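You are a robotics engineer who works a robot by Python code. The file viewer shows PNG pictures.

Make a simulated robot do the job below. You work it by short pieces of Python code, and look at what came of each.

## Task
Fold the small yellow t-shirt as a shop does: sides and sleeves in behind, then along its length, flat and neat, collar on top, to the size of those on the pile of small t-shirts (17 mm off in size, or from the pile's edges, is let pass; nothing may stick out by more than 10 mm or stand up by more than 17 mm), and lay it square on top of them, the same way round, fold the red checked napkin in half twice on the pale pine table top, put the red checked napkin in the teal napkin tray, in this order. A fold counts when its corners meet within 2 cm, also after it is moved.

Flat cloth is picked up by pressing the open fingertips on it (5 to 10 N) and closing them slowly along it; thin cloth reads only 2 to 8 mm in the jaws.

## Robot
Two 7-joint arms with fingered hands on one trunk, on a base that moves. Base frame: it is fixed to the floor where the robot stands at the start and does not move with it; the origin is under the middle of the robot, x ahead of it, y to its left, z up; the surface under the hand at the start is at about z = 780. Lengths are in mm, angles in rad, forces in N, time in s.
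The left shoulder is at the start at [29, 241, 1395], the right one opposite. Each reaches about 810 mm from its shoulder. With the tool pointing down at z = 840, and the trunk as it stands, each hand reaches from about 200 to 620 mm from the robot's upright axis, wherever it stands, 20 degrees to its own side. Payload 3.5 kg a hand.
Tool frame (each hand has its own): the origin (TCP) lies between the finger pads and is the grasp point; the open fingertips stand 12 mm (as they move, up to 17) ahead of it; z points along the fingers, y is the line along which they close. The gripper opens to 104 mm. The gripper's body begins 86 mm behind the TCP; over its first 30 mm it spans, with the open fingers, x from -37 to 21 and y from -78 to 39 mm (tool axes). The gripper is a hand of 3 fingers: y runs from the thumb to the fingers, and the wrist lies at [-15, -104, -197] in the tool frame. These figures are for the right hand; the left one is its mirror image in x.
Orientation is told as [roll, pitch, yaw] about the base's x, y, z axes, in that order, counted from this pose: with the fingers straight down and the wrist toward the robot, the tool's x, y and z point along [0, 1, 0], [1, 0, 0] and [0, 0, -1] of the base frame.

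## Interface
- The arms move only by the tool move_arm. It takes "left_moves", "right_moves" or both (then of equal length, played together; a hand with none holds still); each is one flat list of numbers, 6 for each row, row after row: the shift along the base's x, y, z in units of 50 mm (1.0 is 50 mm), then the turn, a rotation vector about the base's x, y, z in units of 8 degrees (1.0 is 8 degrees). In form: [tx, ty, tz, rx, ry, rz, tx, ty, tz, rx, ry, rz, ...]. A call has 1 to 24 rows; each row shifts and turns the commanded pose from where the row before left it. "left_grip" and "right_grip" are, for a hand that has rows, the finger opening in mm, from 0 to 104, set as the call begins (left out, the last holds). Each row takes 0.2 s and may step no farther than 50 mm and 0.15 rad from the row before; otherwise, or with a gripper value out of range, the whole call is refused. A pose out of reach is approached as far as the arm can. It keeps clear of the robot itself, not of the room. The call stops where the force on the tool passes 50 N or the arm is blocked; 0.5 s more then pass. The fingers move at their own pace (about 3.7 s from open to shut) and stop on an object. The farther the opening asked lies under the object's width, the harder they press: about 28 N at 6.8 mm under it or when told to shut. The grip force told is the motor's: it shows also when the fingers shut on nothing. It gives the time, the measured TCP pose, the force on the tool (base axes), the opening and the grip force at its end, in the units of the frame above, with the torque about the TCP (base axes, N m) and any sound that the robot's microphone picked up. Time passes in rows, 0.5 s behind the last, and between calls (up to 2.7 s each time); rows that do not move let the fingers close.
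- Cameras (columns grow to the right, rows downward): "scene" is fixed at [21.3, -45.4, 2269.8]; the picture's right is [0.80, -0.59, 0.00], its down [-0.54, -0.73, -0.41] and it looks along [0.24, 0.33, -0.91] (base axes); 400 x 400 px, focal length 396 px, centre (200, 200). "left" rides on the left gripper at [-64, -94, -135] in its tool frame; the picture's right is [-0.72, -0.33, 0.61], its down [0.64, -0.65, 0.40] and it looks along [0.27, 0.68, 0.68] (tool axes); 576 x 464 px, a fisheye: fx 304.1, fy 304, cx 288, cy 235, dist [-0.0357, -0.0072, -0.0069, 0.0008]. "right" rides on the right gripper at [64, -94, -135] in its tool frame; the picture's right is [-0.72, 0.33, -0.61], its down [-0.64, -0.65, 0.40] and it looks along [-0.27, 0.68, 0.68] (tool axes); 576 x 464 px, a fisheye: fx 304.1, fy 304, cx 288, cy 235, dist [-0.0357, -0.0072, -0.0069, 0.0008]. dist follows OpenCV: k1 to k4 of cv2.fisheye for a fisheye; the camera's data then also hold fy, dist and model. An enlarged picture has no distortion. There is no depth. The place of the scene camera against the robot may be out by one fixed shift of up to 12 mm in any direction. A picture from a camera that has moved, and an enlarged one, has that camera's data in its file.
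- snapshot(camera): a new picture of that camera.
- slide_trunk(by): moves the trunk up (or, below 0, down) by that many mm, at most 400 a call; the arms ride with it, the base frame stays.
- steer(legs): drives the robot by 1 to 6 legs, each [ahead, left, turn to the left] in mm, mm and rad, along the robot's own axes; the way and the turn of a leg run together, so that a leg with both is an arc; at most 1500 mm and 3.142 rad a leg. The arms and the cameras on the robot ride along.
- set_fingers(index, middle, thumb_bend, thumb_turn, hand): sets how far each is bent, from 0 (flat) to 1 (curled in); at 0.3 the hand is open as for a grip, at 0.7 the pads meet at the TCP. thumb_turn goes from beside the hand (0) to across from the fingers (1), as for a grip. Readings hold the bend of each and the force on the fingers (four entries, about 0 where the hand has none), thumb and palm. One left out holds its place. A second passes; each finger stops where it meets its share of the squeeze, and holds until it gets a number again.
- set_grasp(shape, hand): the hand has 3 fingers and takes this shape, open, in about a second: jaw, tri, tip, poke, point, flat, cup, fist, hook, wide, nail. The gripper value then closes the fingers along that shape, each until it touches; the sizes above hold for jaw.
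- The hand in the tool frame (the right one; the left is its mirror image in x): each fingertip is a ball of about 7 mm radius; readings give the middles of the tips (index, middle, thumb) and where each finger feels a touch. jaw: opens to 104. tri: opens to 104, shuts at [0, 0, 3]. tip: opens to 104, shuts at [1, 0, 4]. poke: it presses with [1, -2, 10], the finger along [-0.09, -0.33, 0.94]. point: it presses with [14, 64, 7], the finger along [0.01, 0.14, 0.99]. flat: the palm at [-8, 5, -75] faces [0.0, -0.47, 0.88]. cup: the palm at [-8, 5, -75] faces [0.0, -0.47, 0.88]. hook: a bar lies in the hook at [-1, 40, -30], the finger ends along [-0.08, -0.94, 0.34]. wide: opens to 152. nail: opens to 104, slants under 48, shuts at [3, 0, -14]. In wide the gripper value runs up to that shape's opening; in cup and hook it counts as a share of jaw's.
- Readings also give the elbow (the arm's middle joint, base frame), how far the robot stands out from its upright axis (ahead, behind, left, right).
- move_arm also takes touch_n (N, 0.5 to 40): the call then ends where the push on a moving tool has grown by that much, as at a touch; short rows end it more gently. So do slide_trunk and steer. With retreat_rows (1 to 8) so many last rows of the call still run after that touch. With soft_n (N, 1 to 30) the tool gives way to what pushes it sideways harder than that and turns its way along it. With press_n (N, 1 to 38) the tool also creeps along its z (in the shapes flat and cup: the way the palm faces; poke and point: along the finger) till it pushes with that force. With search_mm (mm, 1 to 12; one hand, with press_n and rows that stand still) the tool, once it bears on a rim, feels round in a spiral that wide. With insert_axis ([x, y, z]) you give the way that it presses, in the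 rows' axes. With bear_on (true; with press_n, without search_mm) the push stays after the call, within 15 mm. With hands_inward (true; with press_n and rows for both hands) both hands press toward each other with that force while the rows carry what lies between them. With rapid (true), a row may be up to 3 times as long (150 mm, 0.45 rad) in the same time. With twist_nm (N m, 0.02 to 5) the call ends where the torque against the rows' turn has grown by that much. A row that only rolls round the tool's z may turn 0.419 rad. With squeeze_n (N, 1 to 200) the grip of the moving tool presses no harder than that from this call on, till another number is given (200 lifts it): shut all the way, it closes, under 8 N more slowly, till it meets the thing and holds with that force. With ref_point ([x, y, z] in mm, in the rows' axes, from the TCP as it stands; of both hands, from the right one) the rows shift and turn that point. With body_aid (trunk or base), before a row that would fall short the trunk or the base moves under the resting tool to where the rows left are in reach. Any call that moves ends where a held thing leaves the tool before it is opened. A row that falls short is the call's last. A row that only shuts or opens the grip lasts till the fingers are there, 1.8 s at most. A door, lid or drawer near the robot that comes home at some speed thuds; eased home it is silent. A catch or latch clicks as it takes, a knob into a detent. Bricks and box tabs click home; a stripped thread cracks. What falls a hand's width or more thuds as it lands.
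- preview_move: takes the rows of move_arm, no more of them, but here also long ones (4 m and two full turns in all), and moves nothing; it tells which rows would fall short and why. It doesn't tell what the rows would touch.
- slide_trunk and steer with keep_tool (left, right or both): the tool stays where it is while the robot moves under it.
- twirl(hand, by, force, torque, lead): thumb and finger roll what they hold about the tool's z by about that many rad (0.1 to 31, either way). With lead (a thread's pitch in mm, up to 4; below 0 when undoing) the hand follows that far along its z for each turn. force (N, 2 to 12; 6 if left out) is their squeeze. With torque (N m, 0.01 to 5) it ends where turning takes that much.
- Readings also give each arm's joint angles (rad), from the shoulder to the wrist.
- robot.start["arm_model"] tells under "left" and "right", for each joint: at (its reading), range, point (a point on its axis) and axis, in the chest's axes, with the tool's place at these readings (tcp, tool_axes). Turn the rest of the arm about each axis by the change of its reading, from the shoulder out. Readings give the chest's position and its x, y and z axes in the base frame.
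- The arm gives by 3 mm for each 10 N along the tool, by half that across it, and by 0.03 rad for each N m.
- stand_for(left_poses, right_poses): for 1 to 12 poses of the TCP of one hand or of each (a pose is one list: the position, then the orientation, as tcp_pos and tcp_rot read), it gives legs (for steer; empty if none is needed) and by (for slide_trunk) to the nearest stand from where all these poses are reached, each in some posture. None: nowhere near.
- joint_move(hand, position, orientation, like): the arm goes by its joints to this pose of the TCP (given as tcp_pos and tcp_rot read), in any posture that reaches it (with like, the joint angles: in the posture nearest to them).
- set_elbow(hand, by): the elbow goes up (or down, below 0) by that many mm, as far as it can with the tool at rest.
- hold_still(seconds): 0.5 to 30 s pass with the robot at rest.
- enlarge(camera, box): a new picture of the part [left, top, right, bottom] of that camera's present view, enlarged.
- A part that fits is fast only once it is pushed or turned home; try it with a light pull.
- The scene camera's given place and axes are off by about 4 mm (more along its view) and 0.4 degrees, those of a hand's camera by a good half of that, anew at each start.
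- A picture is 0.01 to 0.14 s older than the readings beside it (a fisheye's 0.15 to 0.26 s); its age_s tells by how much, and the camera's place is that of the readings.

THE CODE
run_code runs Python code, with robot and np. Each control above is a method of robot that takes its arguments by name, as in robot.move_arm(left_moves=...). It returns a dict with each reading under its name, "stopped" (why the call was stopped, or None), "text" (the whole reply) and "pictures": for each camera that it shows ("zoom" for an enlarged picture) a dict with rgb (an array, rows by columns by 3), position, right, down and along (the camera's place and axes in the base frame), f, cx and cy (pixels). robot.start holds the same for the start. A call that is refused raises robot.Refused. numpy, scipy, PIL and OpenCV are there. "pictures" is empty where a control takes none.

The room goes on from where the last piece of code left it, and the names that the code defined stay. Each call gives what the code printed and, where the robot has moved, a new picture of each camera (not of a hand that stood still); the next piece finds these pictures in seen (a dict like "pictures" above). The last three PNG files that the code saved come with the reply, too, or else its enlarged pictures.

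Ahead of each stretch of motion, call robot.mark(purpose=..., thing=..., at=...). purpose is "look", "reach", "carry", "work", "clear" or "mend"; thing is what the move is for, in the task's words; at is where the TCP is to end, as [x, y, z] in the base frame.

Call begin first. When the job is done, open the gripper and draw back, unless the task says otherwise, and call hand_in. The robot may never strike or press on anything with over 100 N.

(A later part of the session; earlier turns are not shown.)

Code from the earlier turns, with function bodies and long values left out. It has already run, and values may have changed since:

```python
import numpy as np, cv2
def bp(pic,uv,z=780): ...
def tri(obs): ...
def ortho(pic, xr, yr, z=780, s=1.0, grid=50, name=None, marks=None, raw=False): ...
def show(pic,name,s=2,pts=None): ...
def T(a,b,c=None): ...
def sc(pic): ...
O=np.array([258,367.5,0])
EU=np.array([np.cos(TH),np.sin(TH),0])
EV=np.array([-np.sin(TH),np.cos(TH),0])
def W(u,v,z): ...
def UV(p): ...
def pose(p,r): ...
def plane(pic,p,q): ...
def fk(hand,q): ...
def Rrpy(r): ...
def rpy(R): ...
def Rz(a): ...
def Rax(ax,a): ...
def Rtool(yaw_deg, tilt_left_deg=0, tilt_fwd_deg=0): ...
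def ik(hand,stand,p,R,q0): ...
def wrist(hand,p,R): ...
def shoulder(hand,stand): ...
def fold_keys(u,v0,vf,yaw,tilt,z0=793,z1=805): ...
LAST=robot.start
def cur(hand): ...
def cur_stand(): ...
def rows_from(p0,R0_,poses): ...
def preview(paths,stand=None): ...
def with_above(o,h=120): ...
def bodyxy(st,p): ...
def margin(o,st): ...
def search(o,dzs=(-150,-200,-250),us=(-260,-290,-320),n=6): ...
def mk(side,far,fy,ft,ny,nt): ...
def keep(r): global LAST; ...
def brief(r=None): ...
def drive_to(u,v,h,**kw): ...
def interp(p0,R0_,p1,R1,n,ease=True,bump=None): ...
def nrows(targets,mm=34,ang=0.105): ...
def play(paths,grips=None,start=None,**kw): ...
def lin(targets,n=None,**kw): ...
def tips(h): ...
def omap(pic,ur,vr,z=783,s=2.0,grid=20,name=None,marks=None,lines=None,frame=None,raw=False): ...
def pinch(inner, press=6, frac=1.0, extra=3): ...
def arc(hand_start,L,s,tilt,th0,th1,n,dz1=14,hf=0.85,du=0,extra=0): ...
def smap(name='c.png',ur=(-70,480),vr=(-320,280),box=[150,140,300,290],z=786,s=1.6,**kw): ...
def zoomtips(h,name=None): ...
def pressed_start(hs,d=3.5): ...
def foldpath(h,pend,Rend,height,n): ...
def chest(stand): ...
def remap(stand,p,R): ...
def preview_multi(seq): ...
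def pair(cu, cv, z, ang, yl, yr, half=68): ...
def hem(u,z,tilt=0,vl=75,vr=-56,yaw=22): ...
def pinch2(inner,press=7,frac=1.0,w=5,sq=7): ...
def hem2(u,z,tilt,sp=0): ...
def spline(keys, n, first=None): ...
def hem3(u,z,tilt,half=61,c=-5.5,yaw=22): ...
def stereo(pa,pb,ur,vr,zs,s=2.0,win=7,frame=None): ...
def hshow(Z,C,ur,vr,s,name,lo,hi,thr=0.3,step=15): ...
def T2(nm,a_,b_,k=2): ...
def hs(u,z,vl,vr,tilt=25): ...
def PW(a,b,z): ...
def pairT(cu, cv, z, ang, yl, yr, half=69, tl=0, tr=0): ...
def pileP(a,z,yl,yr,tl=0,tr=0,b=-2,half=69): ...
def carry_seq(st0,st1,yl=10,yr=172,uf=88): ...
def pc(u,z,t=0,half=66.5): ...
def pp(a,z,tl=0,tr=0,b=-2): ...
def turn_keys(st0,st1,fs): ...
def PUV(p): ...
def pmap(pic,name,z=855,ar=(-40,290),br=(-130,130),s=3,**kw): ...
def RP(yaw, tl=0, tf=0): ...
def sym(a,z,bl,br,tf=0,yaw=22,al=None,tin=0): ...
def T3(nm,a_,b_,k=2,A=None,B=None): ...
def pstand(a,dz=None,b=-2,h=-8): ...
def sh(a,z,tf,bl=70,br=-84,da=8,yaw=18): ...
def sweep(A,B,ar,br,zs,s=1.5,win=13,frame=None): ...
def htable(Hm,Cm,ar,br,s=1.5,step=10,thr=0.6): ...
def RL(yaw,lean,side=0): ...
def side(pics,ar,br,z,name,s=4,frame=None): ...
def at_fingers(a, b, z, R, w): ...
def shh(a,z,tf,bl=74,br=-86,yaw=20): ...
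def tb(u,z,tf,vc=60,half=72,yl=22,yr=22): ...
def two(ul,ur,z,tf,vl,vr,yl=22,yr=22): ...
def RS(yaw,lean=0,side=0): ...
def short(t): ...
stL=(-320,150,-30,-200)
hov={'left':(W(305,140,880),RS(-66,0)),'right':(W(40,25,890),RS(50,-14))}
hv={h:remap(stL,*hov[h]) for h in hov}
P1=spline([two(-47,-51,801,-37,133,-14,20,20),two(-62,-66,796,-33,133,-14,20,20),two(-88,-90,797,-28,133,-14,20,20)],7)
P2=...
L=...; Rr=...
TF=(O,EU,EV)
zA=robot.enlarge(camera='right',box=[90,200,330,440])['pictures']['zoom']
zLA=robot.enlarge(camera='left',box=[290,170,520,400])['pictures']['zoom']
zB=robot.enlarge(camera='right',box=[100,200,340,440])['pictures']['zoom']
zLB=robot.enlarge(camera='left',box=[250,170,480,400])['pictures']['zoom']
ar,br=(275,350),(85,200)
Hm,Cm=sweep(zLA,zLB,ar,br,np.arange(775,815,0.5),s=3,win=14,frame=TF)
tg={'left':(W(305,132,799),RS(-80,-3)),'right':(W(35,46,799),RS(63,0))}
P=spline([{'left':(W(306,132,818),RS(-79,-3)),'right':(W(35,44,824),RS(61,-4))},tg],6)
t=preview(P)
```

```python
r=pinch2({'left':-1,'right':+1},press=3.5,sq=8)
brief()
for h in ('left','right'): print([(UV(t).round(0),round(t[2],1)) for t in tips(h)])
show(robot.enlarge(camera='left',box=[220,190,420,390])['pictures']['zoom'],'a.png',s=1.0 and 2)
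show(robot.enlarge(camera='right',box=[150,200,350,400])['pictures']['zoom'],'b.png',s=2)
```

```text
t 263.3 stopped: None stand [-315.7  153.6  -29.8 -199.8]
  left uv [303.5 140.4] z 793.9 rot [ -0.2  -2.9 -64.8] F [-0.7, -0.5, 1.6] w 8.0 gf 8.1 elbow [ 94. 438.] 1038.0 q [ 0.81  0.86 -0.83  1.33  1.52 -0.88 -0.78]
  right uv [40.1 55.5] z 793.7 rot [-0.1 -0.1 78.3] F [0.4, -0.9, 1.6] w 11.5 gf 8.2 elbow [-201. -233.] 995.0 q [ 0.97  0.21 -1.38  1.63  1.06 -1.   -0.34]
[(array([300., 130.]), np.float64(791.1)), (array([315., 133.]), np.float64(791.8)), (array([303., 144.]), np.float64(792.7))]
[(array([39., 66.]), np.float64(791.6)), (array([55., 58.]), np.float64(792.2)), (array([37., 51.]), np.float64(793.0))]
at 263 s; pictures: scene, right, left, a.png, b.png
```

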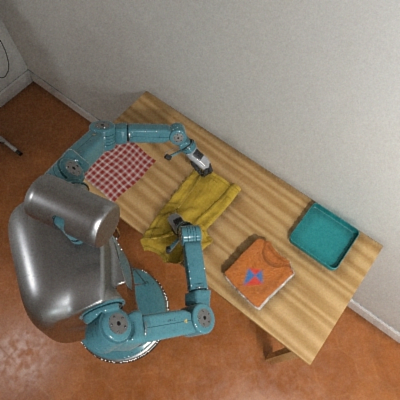

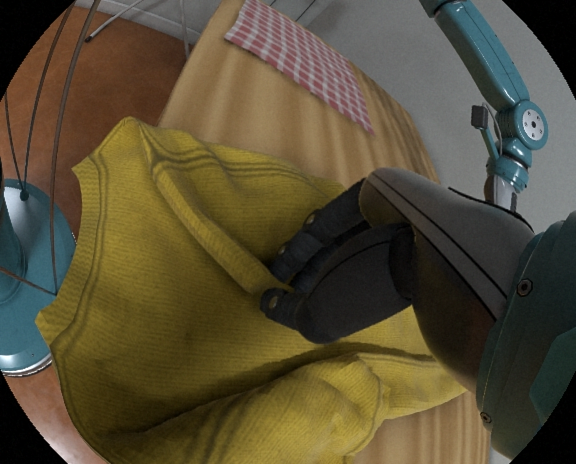

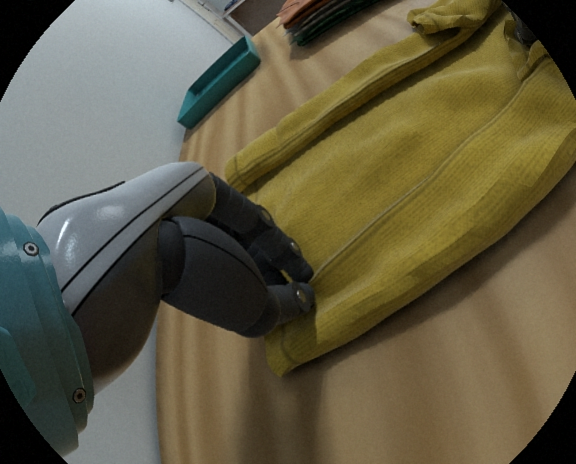

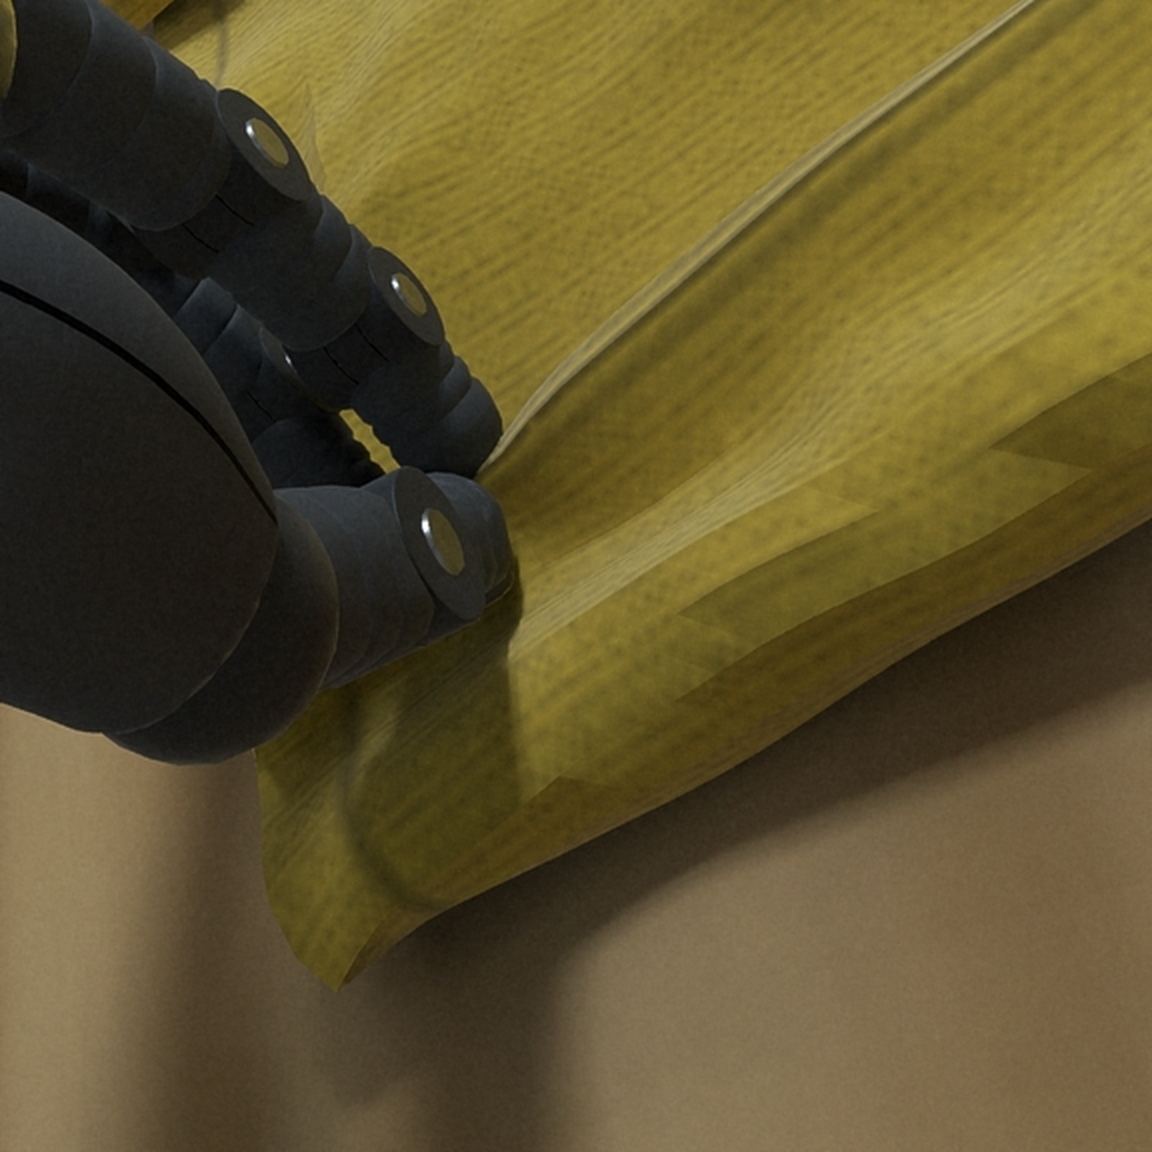

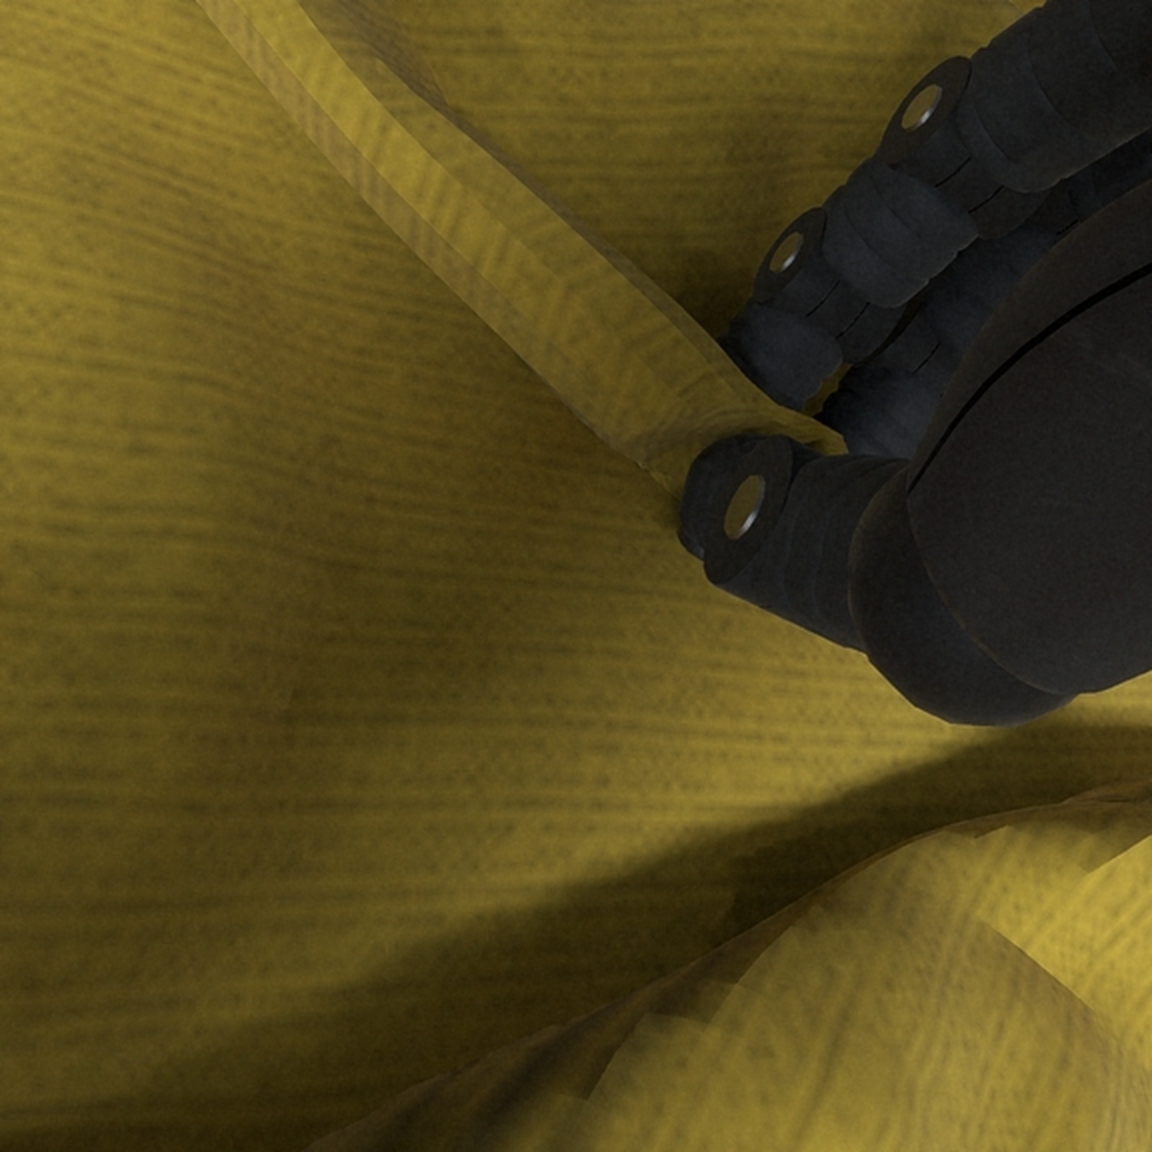

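```python
robot.mark(purpose='mend',thing='small yellow t-shirt',at=[float(x) for x in W(305,108,800)])
P=spline([{'left':(W(303,144,808),RS(-80,-3)),'right':(W(38,62,825),RS(63,0))},{'left':(W(304,152,828),RS(-80,-3)),'right':(W(30,84,885),RS(63,-3))}],6)
print(preview(P)); r=play(P,squeeze_n=9)
brief()
L=robot.snapshot(camera='left')['pictures']['left']; Rr=robot.snapshot(camera='right')['pictures']['right']
show(L,'l.png'); show(Rr,'r.png')
```

```text
every row is in reach
t 265.1 stopped: None stand [-315.7  153.6  -29.8 -199.8]
  left uv [303.5 152.1] z 827.7 rot [ -0.2  -2.8 -64.8] F [-0.7, -0.3, -1.2] w 6.4 gf 9.0 elbow [ 95. 455.] 1054.0 q [ 0.83  0.93 -0.81  1.42  1.54 -0.93 -0.72]
  right uv [30.4 83.5] z 884.4 rot [ 0.  -3.1 78.2] F [0.2, -1.1, -0.4] w 5.9 gf 8.4 elbow [-183. -237.] 1017.0 q [ 1.06  0.18 -1.3   1.85  1.07 -1.15 -0.14]
at 265 s; pictures: scene, right, left, l.png, r.png
```

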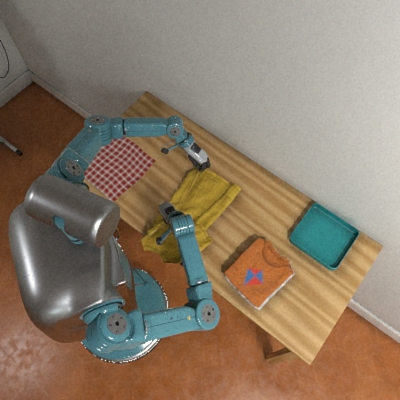

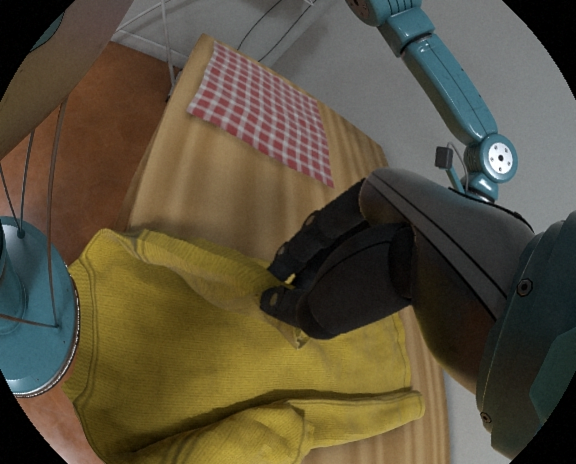

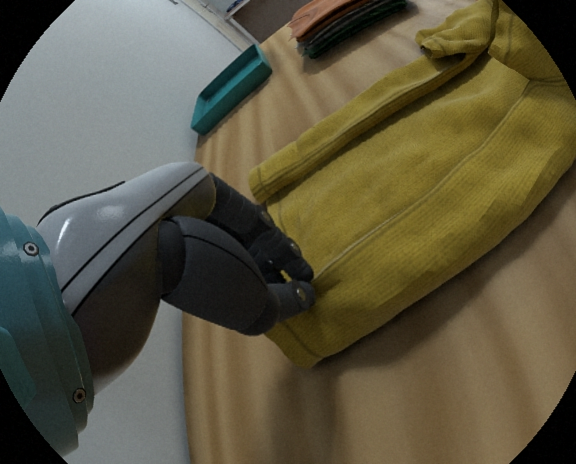

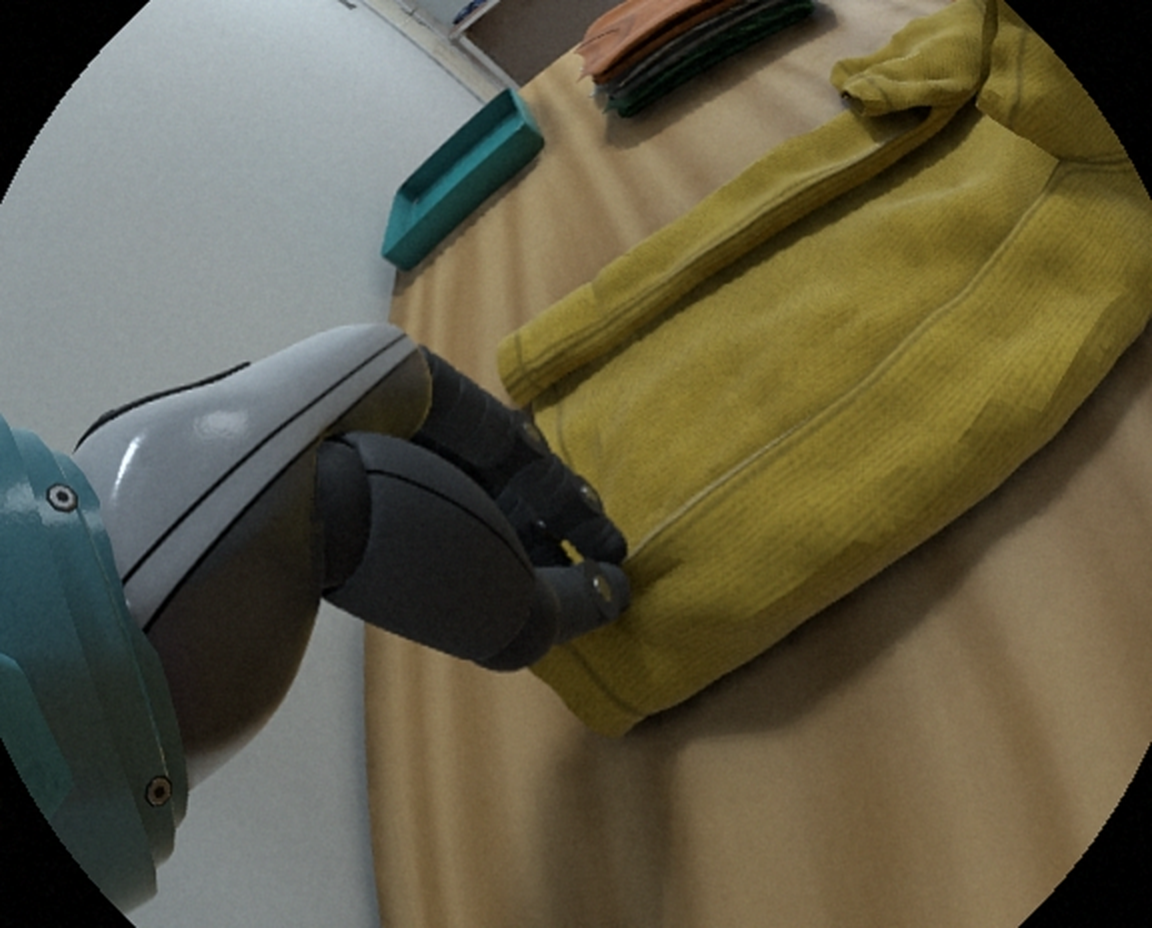

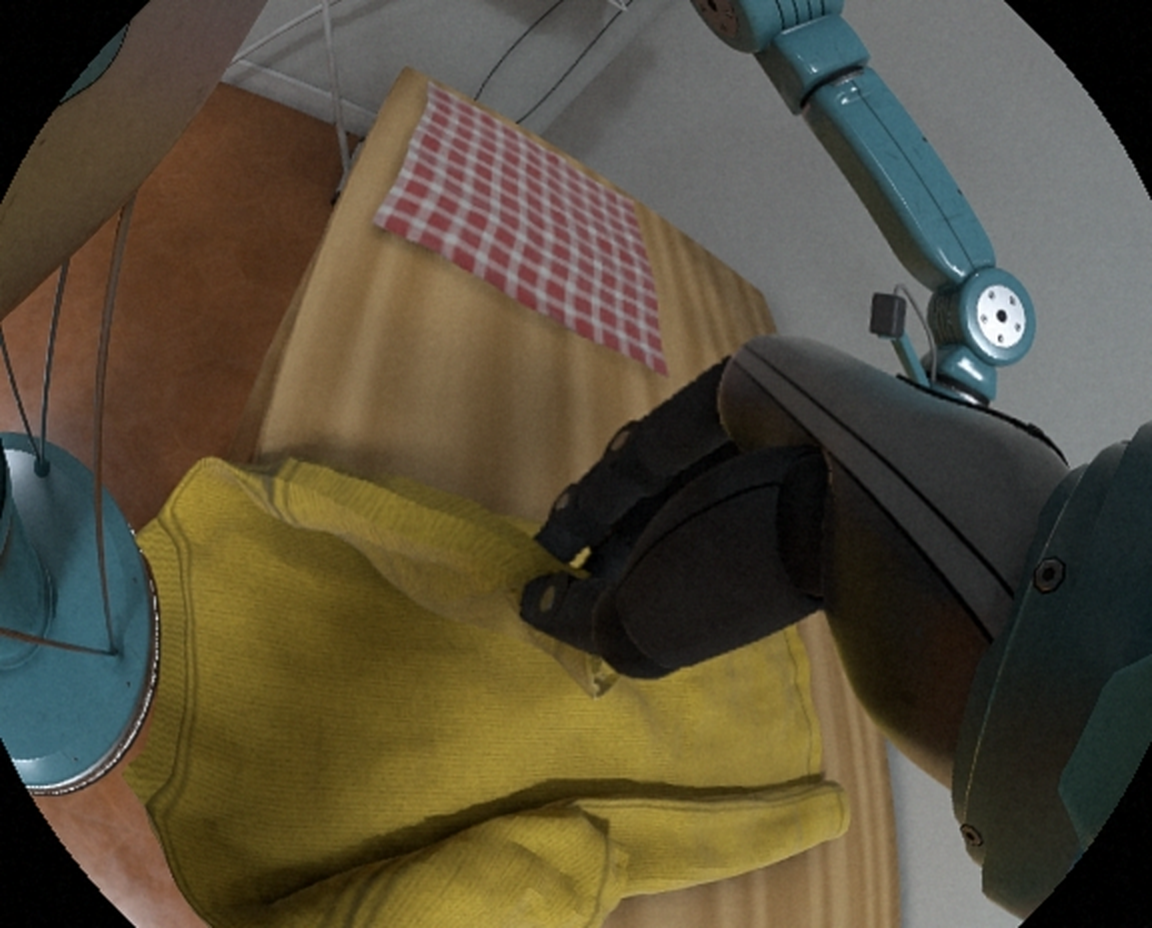

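```python
ks=[{'left':(W(305,158,845),RS(-80,0)),'right':(W(18,108,912),RS(63,-8))},
    {'left':(W(305,135,842),RS(-80,10)),'right':(W(15,62,888),RS(63,-16))},
    {'left':(W(306,114,822),RS(-80,20)),'right':(W(14,30,845),RS(63,-24))},
    {'left':(W(306,106,803),RS(-80,26)),'right':(W(14,17,808),RS(63,-28))}]
P=spline(ks,12)
t=preview(P); print(t)
if 'every row' in t:
    r=play(P,squeeze_n=9)
    brief()
    L=robot.snapshot(camera='left')['pictures']['left']; Rr=robot.snapshot(camera='right')['pictures']['right']
    show(L,'l.png'); show(Rr,'r.png')
    z=robot.enlarge(camera='scene',box=[130,140,265,275])['pictures']['zoom']
    side([sc(z),L],(-110,380),(-100,220),792,'m.png',s=2,frame=TF)
```

```text
every row is in reach
t 267.9 stopped: None stand [-315.7  153.6  -29.8 -199.8]
  left uv [306.4 105.4] z 803.3 rot [ -0.1  25.8 -65.2] F [1.0, -0.8, 1.5] w 6.4 gf 9.0 elbow [132. 320.] 1063.0 q [ 1.16  0.53 -1.08  1.02  1.17 -1.32 -0.5 ]
  right uv [13.7 17.2] z 807.2 rot [ -0.2 -28.   78.4] F [0.1, -1.4, 0.4] w 5.8 gf 9.2 elbow [-307. -276.] 966.0 q [ 0.7   0.51 -1.15  1.73  1.62 -0.68 -1.05]
at 268 s; pictures: scene, right, left, l.png, r.png, m.png
```

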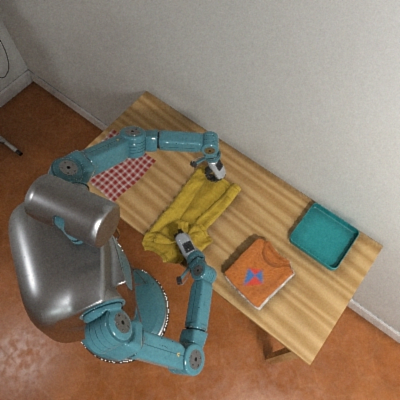

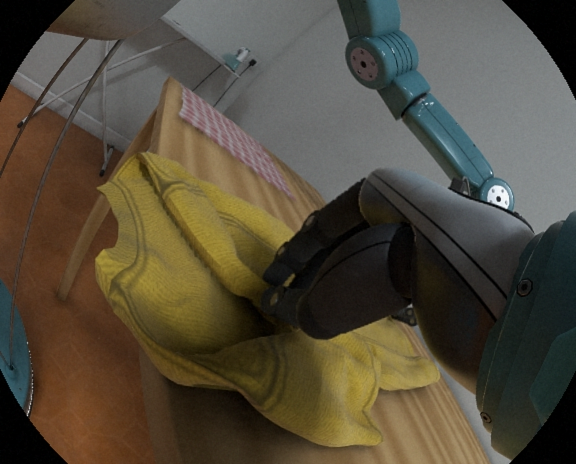

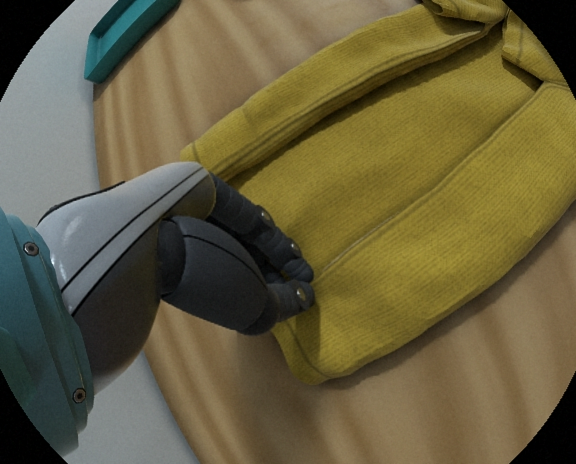

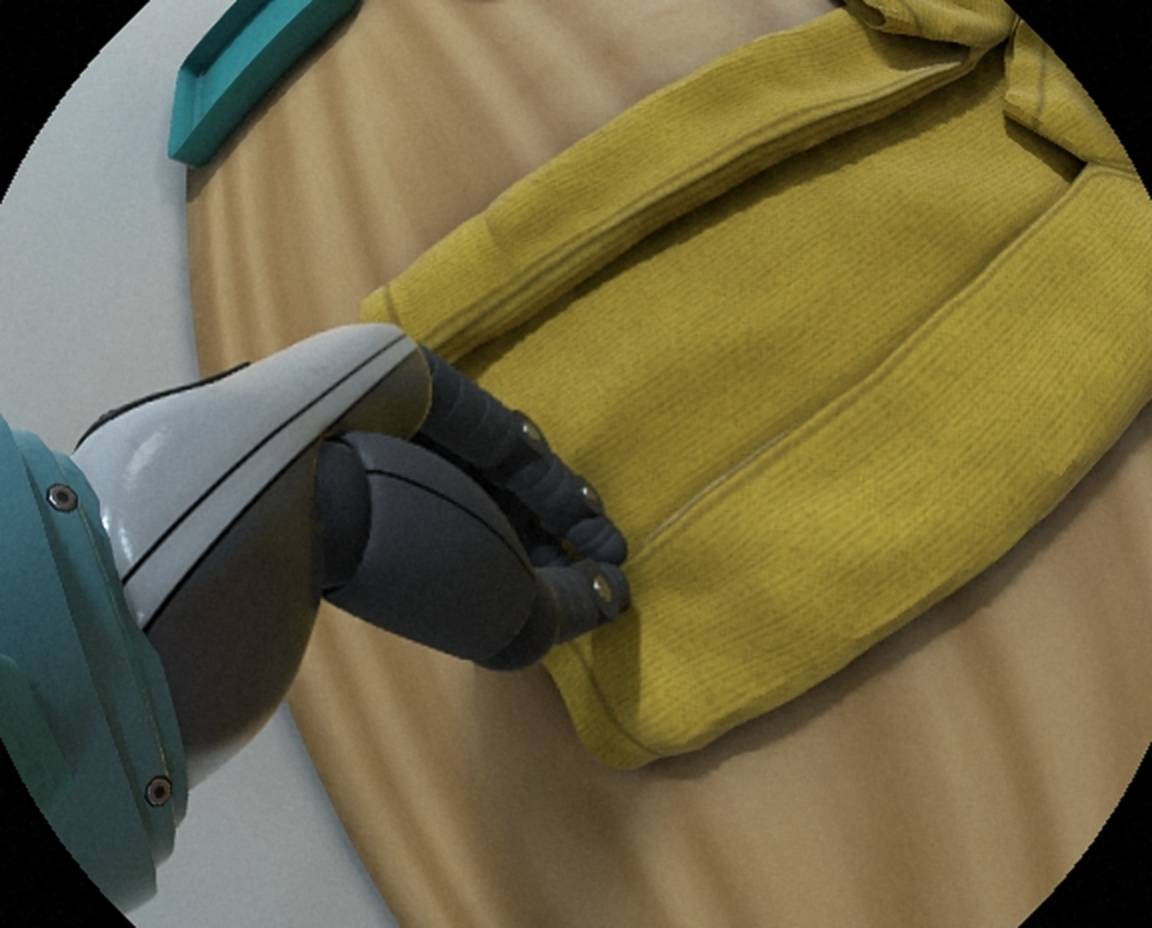

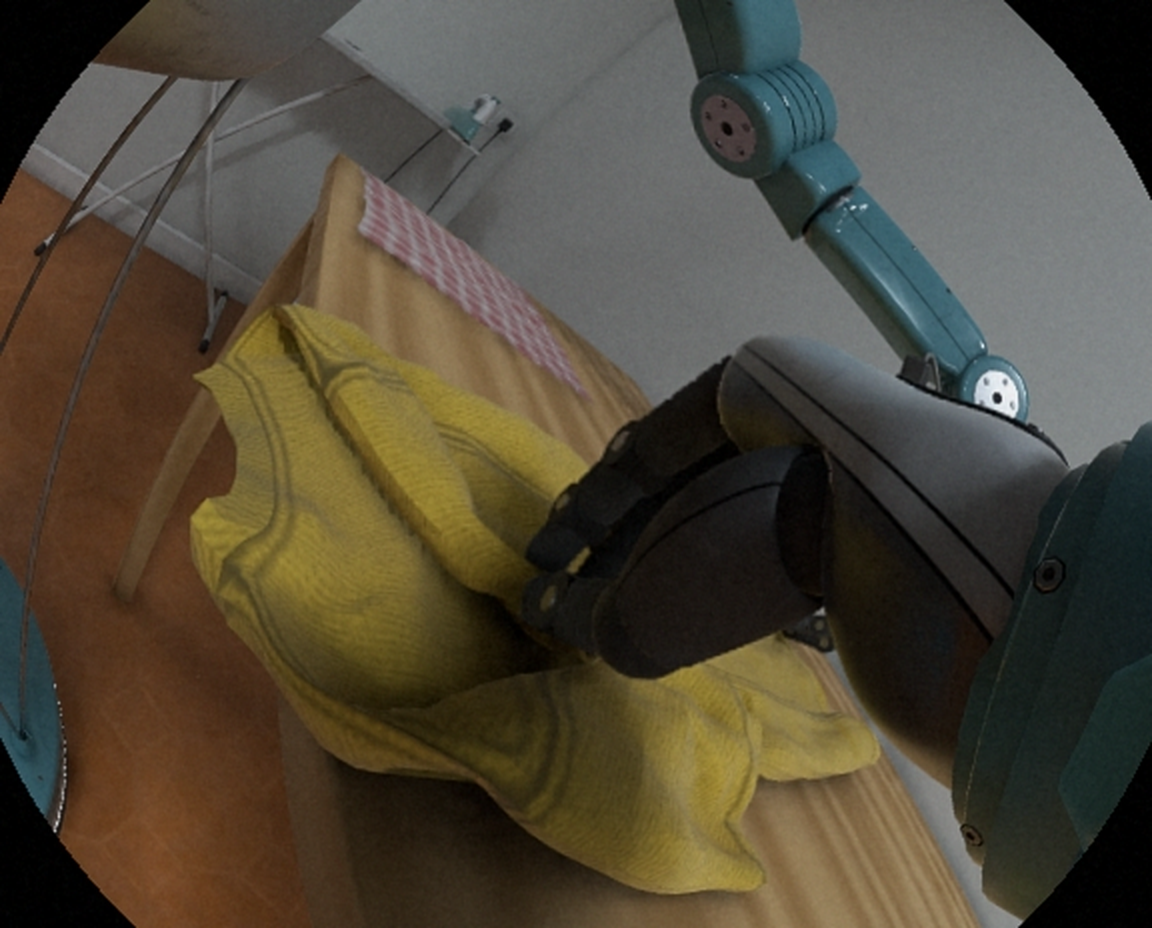

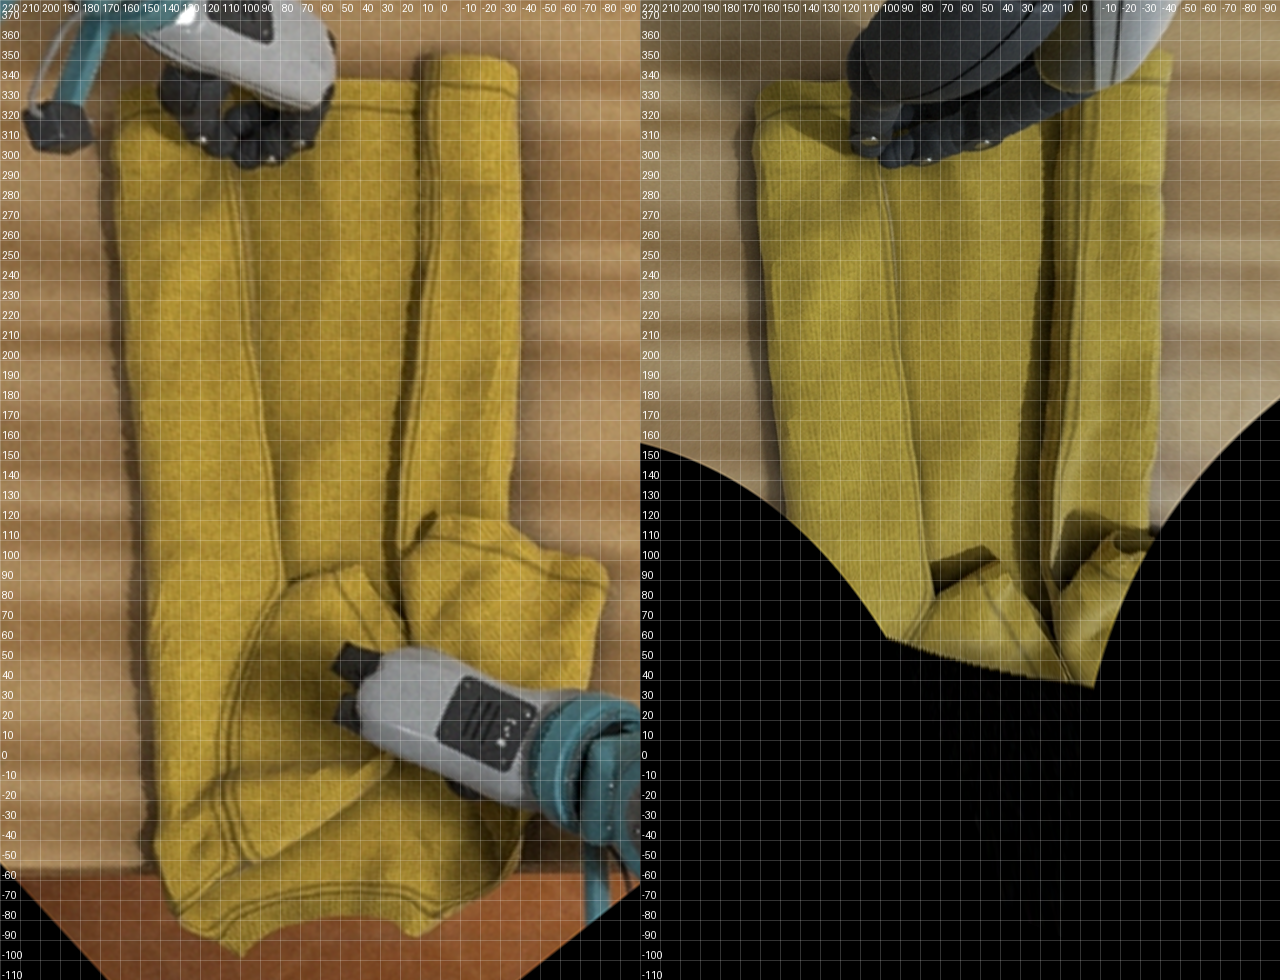

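```python
s0=cur_stand()
RS2=[{'left':(W(318,8,850),RS(-78,0)),'right':(W(70,-74,850),RS(76,0))},
     {'left':(W(318,-3,795),RS(-80,0)),'right':(W(72,-76,794),RS(78,0))},
     {'left':(W(318,-5,845),RS(-80,0)),'right':(W(20,10,920),RS(72,8))},
     {'left':(W(316,52,802),RS(-80,-26)),'right':(W(12,115,812),RS(68,28))}]
print(short(preview_multi([(s0,k) for k in RS2])))
k0={'left':(W(306,103,801),RS(-80,24)),'right':(W(14,16,808),RS(63,-26))}
k1={'left':(W(306,86,801),RS(-80,8)),'right':(W(14,0,814),RS(63,-18))}
k2={'left':(W(308,62,835),RS(-79,2)),'right':(W(25,-25,862),RS(66,-8))}
k3={'left':(W(312,20,885),RS(-78,0)),'right':(W(58,-72,890),RS(72,0))}
P={h:[k0[h]]*2+v for h,v in spline([k1,k2,k3],11,first=k0).items()}
t=preview(P); print(t)
if 'every row' in t:
    robot.mark(purpose='mend',thing='small yellow t-shirt',at=[float(x) for x in W(318,-3,795)])
    r=play(P,grips={'left':22,'right':24})
    brief()
    L=robot.snapshot(camera='left')['pictures']['left']; Rr=robot.snapshot(camera='right')['pictures']['right']
    zA=robot.enlarge(camera='right',box=[110,200,350,440])['pictures']['zoom']
    zLA=robot.enlarge(camera='left',box=[270,160,500,390])['pictures']['zoom']
    show(Rr,'r.png')
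    z=robot.enlarge(camera='scene',box=[130,140,265,275])['pictures']['zoom']
    side([sc(z),Rr],(-110,380),(-100,220),792,'m.png',s=2,frame=TF)
```

```text
every row is in reach
every row is in reach
t 271.0 stopped: None stand [-315.7  153.6  -29.8 -200.3]
  left uv [311.6  20.4] z 884.7 rot [  0.    0.  -62.6] F [0.3, 0.3, -0.5] w 21.4 gf 0.0 elbow [133. 346.] 1064.0 q [ 1.13  0.61 -0.92  1.27  1.28 -1.09 -0.4 ]
  right uv [ 57.9 -71.9] z 890.8 rot [ 0.3  0.1 86.8] F [0.4, -1.1, -0.7] w 20.4 gf 0.0 elbow [-208. -302.] 1062.0 q [ 1.2   0.42 -1.22  1.62  1.53 -1.22 -0.73]
at 271 s; pictures: scene, right, left, r.png, m.png
```

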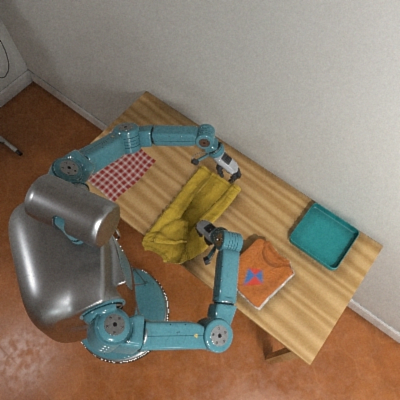

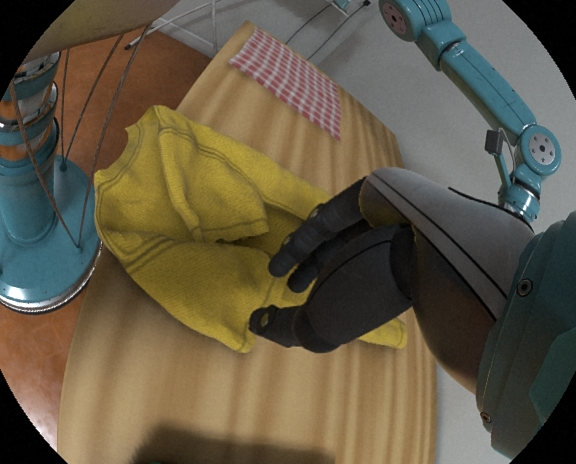

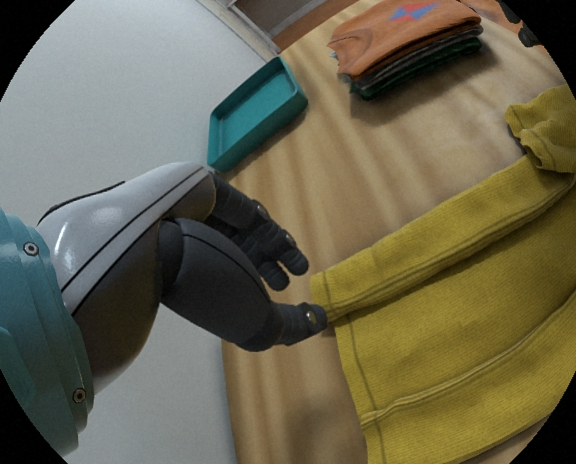

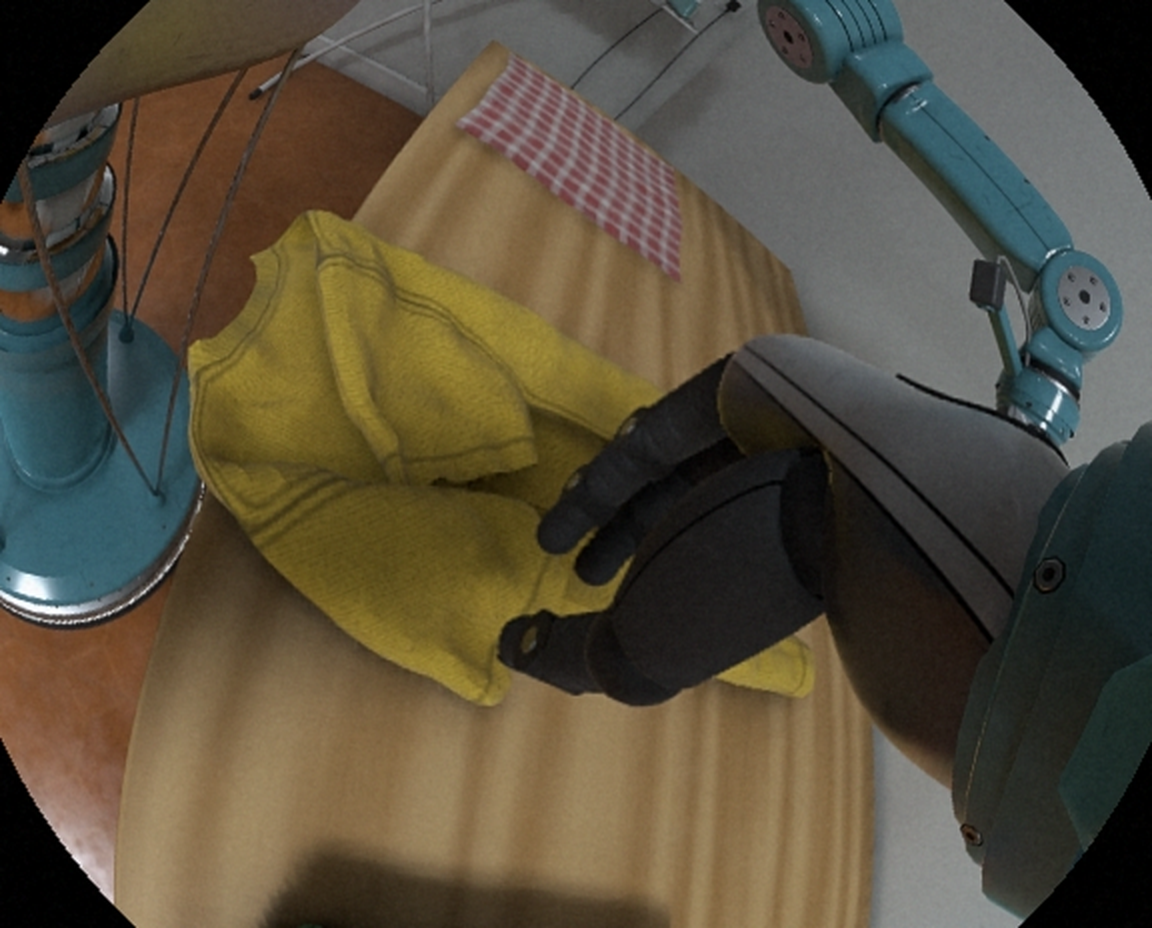

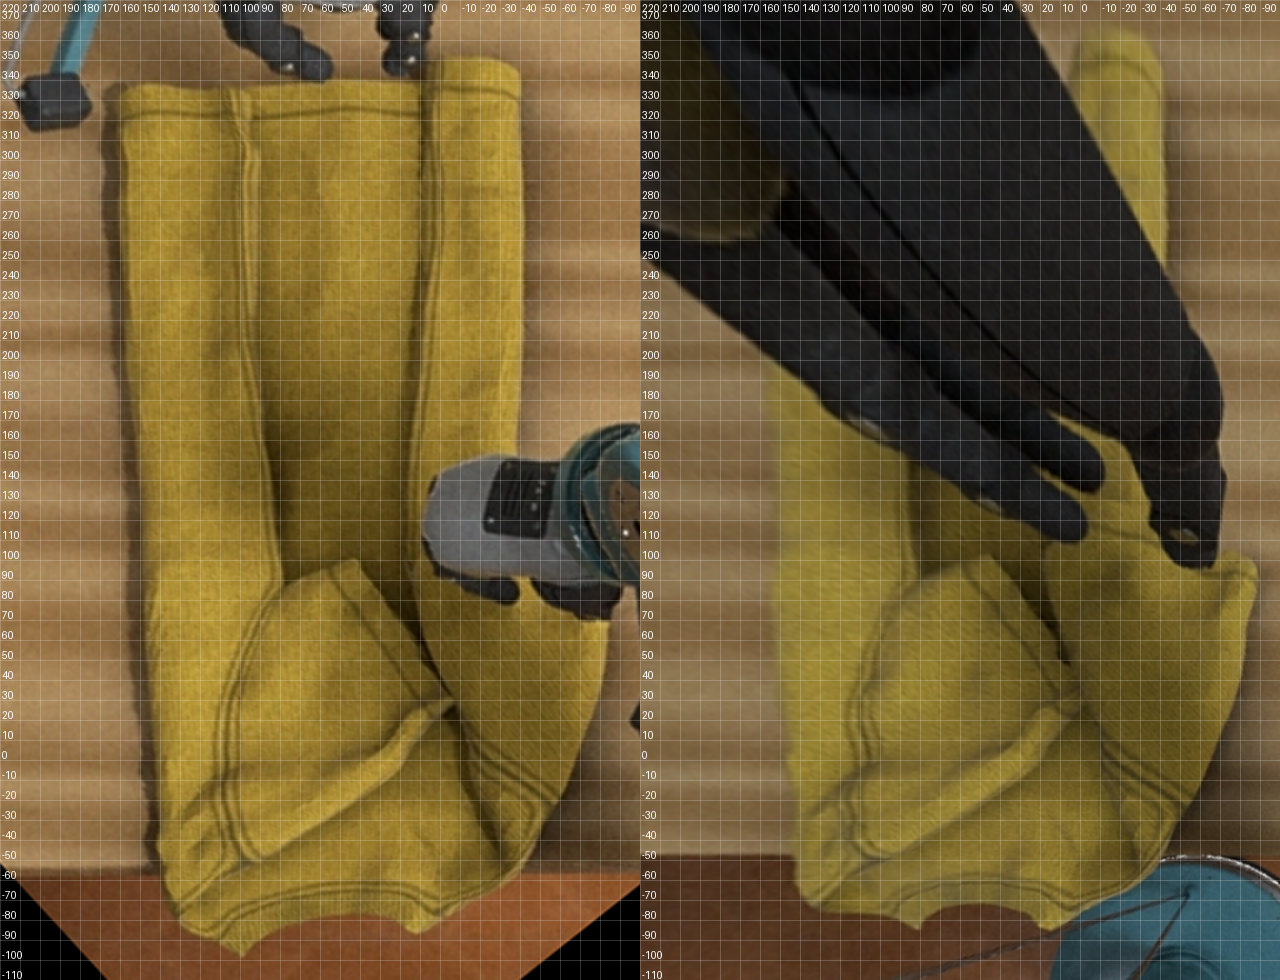

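```python
P=lin({'left':(W(316,4,832),RS(-80,0)),'right':(W(68,-78,835),RS(78,0))},3)
r=play(P); brief()
zB=robot.enlarge(camera='right',box=[110,200,350,440])['pictures']['zoom']
zLB=robot.enlarge(camera='left',box=[250,170,480,400])['pictures']['zoom']
ar,br=(25,115),(-105,-15)
Hm,Cm=sweep(zA,zB,ar,br,np.arange(776,830,0.5),s=3,win=14,frame=TF); htable(Hm,Cm,ar,br,s=3,step=8,thr=0.45)
side([zA,zB],(0,120),(-120,10),790,'a.png',s=4,frame=TF)
ar,br=(280,360),(-50,45)
Hm,Cm=sweep(zLA,zLB,ar,br,np.arange(775,815,0.5),s=3,win=14,frame=TF); htable(Hm,Cm,ar,br,s=3,step=6,thr=0.4)
side([zLA,zLB],(250,370),(-55,65),790,'b.png',s=5,frame=TF)
```

```text
t 272.1 stopped: None stand [-315.7  153.6  -29.8 -199.5]
  left uv [315.9   3.7] z 832.1 rot [ -0.1   0.  -64.9] F [0.2, 0.4, 0.3] w 21.4 gf 0.1 elbow [124. 315.] 1049.0 q [ 1.1   0.49 -0.93  1.06  1.3  -1.   -0.58]
  right uv [ 67.8 -78.3] z 834.6 rot [ 0.   0.  93.1] F [0.4, -0.4, -0.3] w 20.4 gf 0.1 elbow [-200. -283.] 1045.0 q [ 1.14  0.35 -1.26  1.41  1.57 -1.2  -1.01]
      -20  -28  -36  -44  -52  -60  -68  -76  -84  -92 -100
 110    .    .    .    .    .  800    .    .    .    .  789
 102  811    .    .  778    .    .    .    .    .    .    .
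  94    .  823    .    .  791    .    .    .    .    .  776
  86    .    .    .    .  795  789    .    .    .    .  789
  78    .  780    .    .  790  790  822    .    .  791  804
  70  807  808  782  800  793  792  795  796  788  791    .
  62  807  809  806  802  797  795  795  796  788    .    .
  54  807  808  807  803  800  798  799  796  787    .    .
  46  809  809  807  803  802  801  801  786  787    .    .
  38  809  809  807  803  802  803  802  786  788    .    .
  30  808  809  807  805  803  802  803  787    .    .    .
       40   34   28   22   16   10    4   -2   -8  -14  -20  -26  -32  -38  -44
 355    .    .    .  803    .    .    .    .    .    .    .    .    .    .  797
 349  783  783  783  781  777    .    .    .    .    .  797    .    .    .  803
 343  785  785  784  782  781  775  796  794    .  801  797  795  786    .    .
 337  785  779  778  778  775  781  810    .    .  799  799  795    .    .    .
 331  783  782  780  779  777  775  777    .  775  799  799  792    .    .    .
 325  785  784  781  777  775  775  775  775  789  791  794  793    .    .    .
 319  780  779  777  775  775  775  780  788  789  789  794  795  793    .  789
 313  783  780  777  775  776  775  775  787  789  790  793  794  795  793  790
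 307  783  779  775  775  782  775  777  787  789  790  793  794  794  792  791
 301  781  776  776  775  775  775  778  786  788  790  791  794  794  792  790
 295  782  776  775  775  781  775  775  786  787  790  793  794  794  792  790
 289  786  778  775  775  775  775  775  783  785  787  791  792  792  790  788
 283  782  775  775  775  775  775  775  785  785  788  789  792  791  790  788
at 272 s; pictures: scene, right, left, a.png, b.png
```

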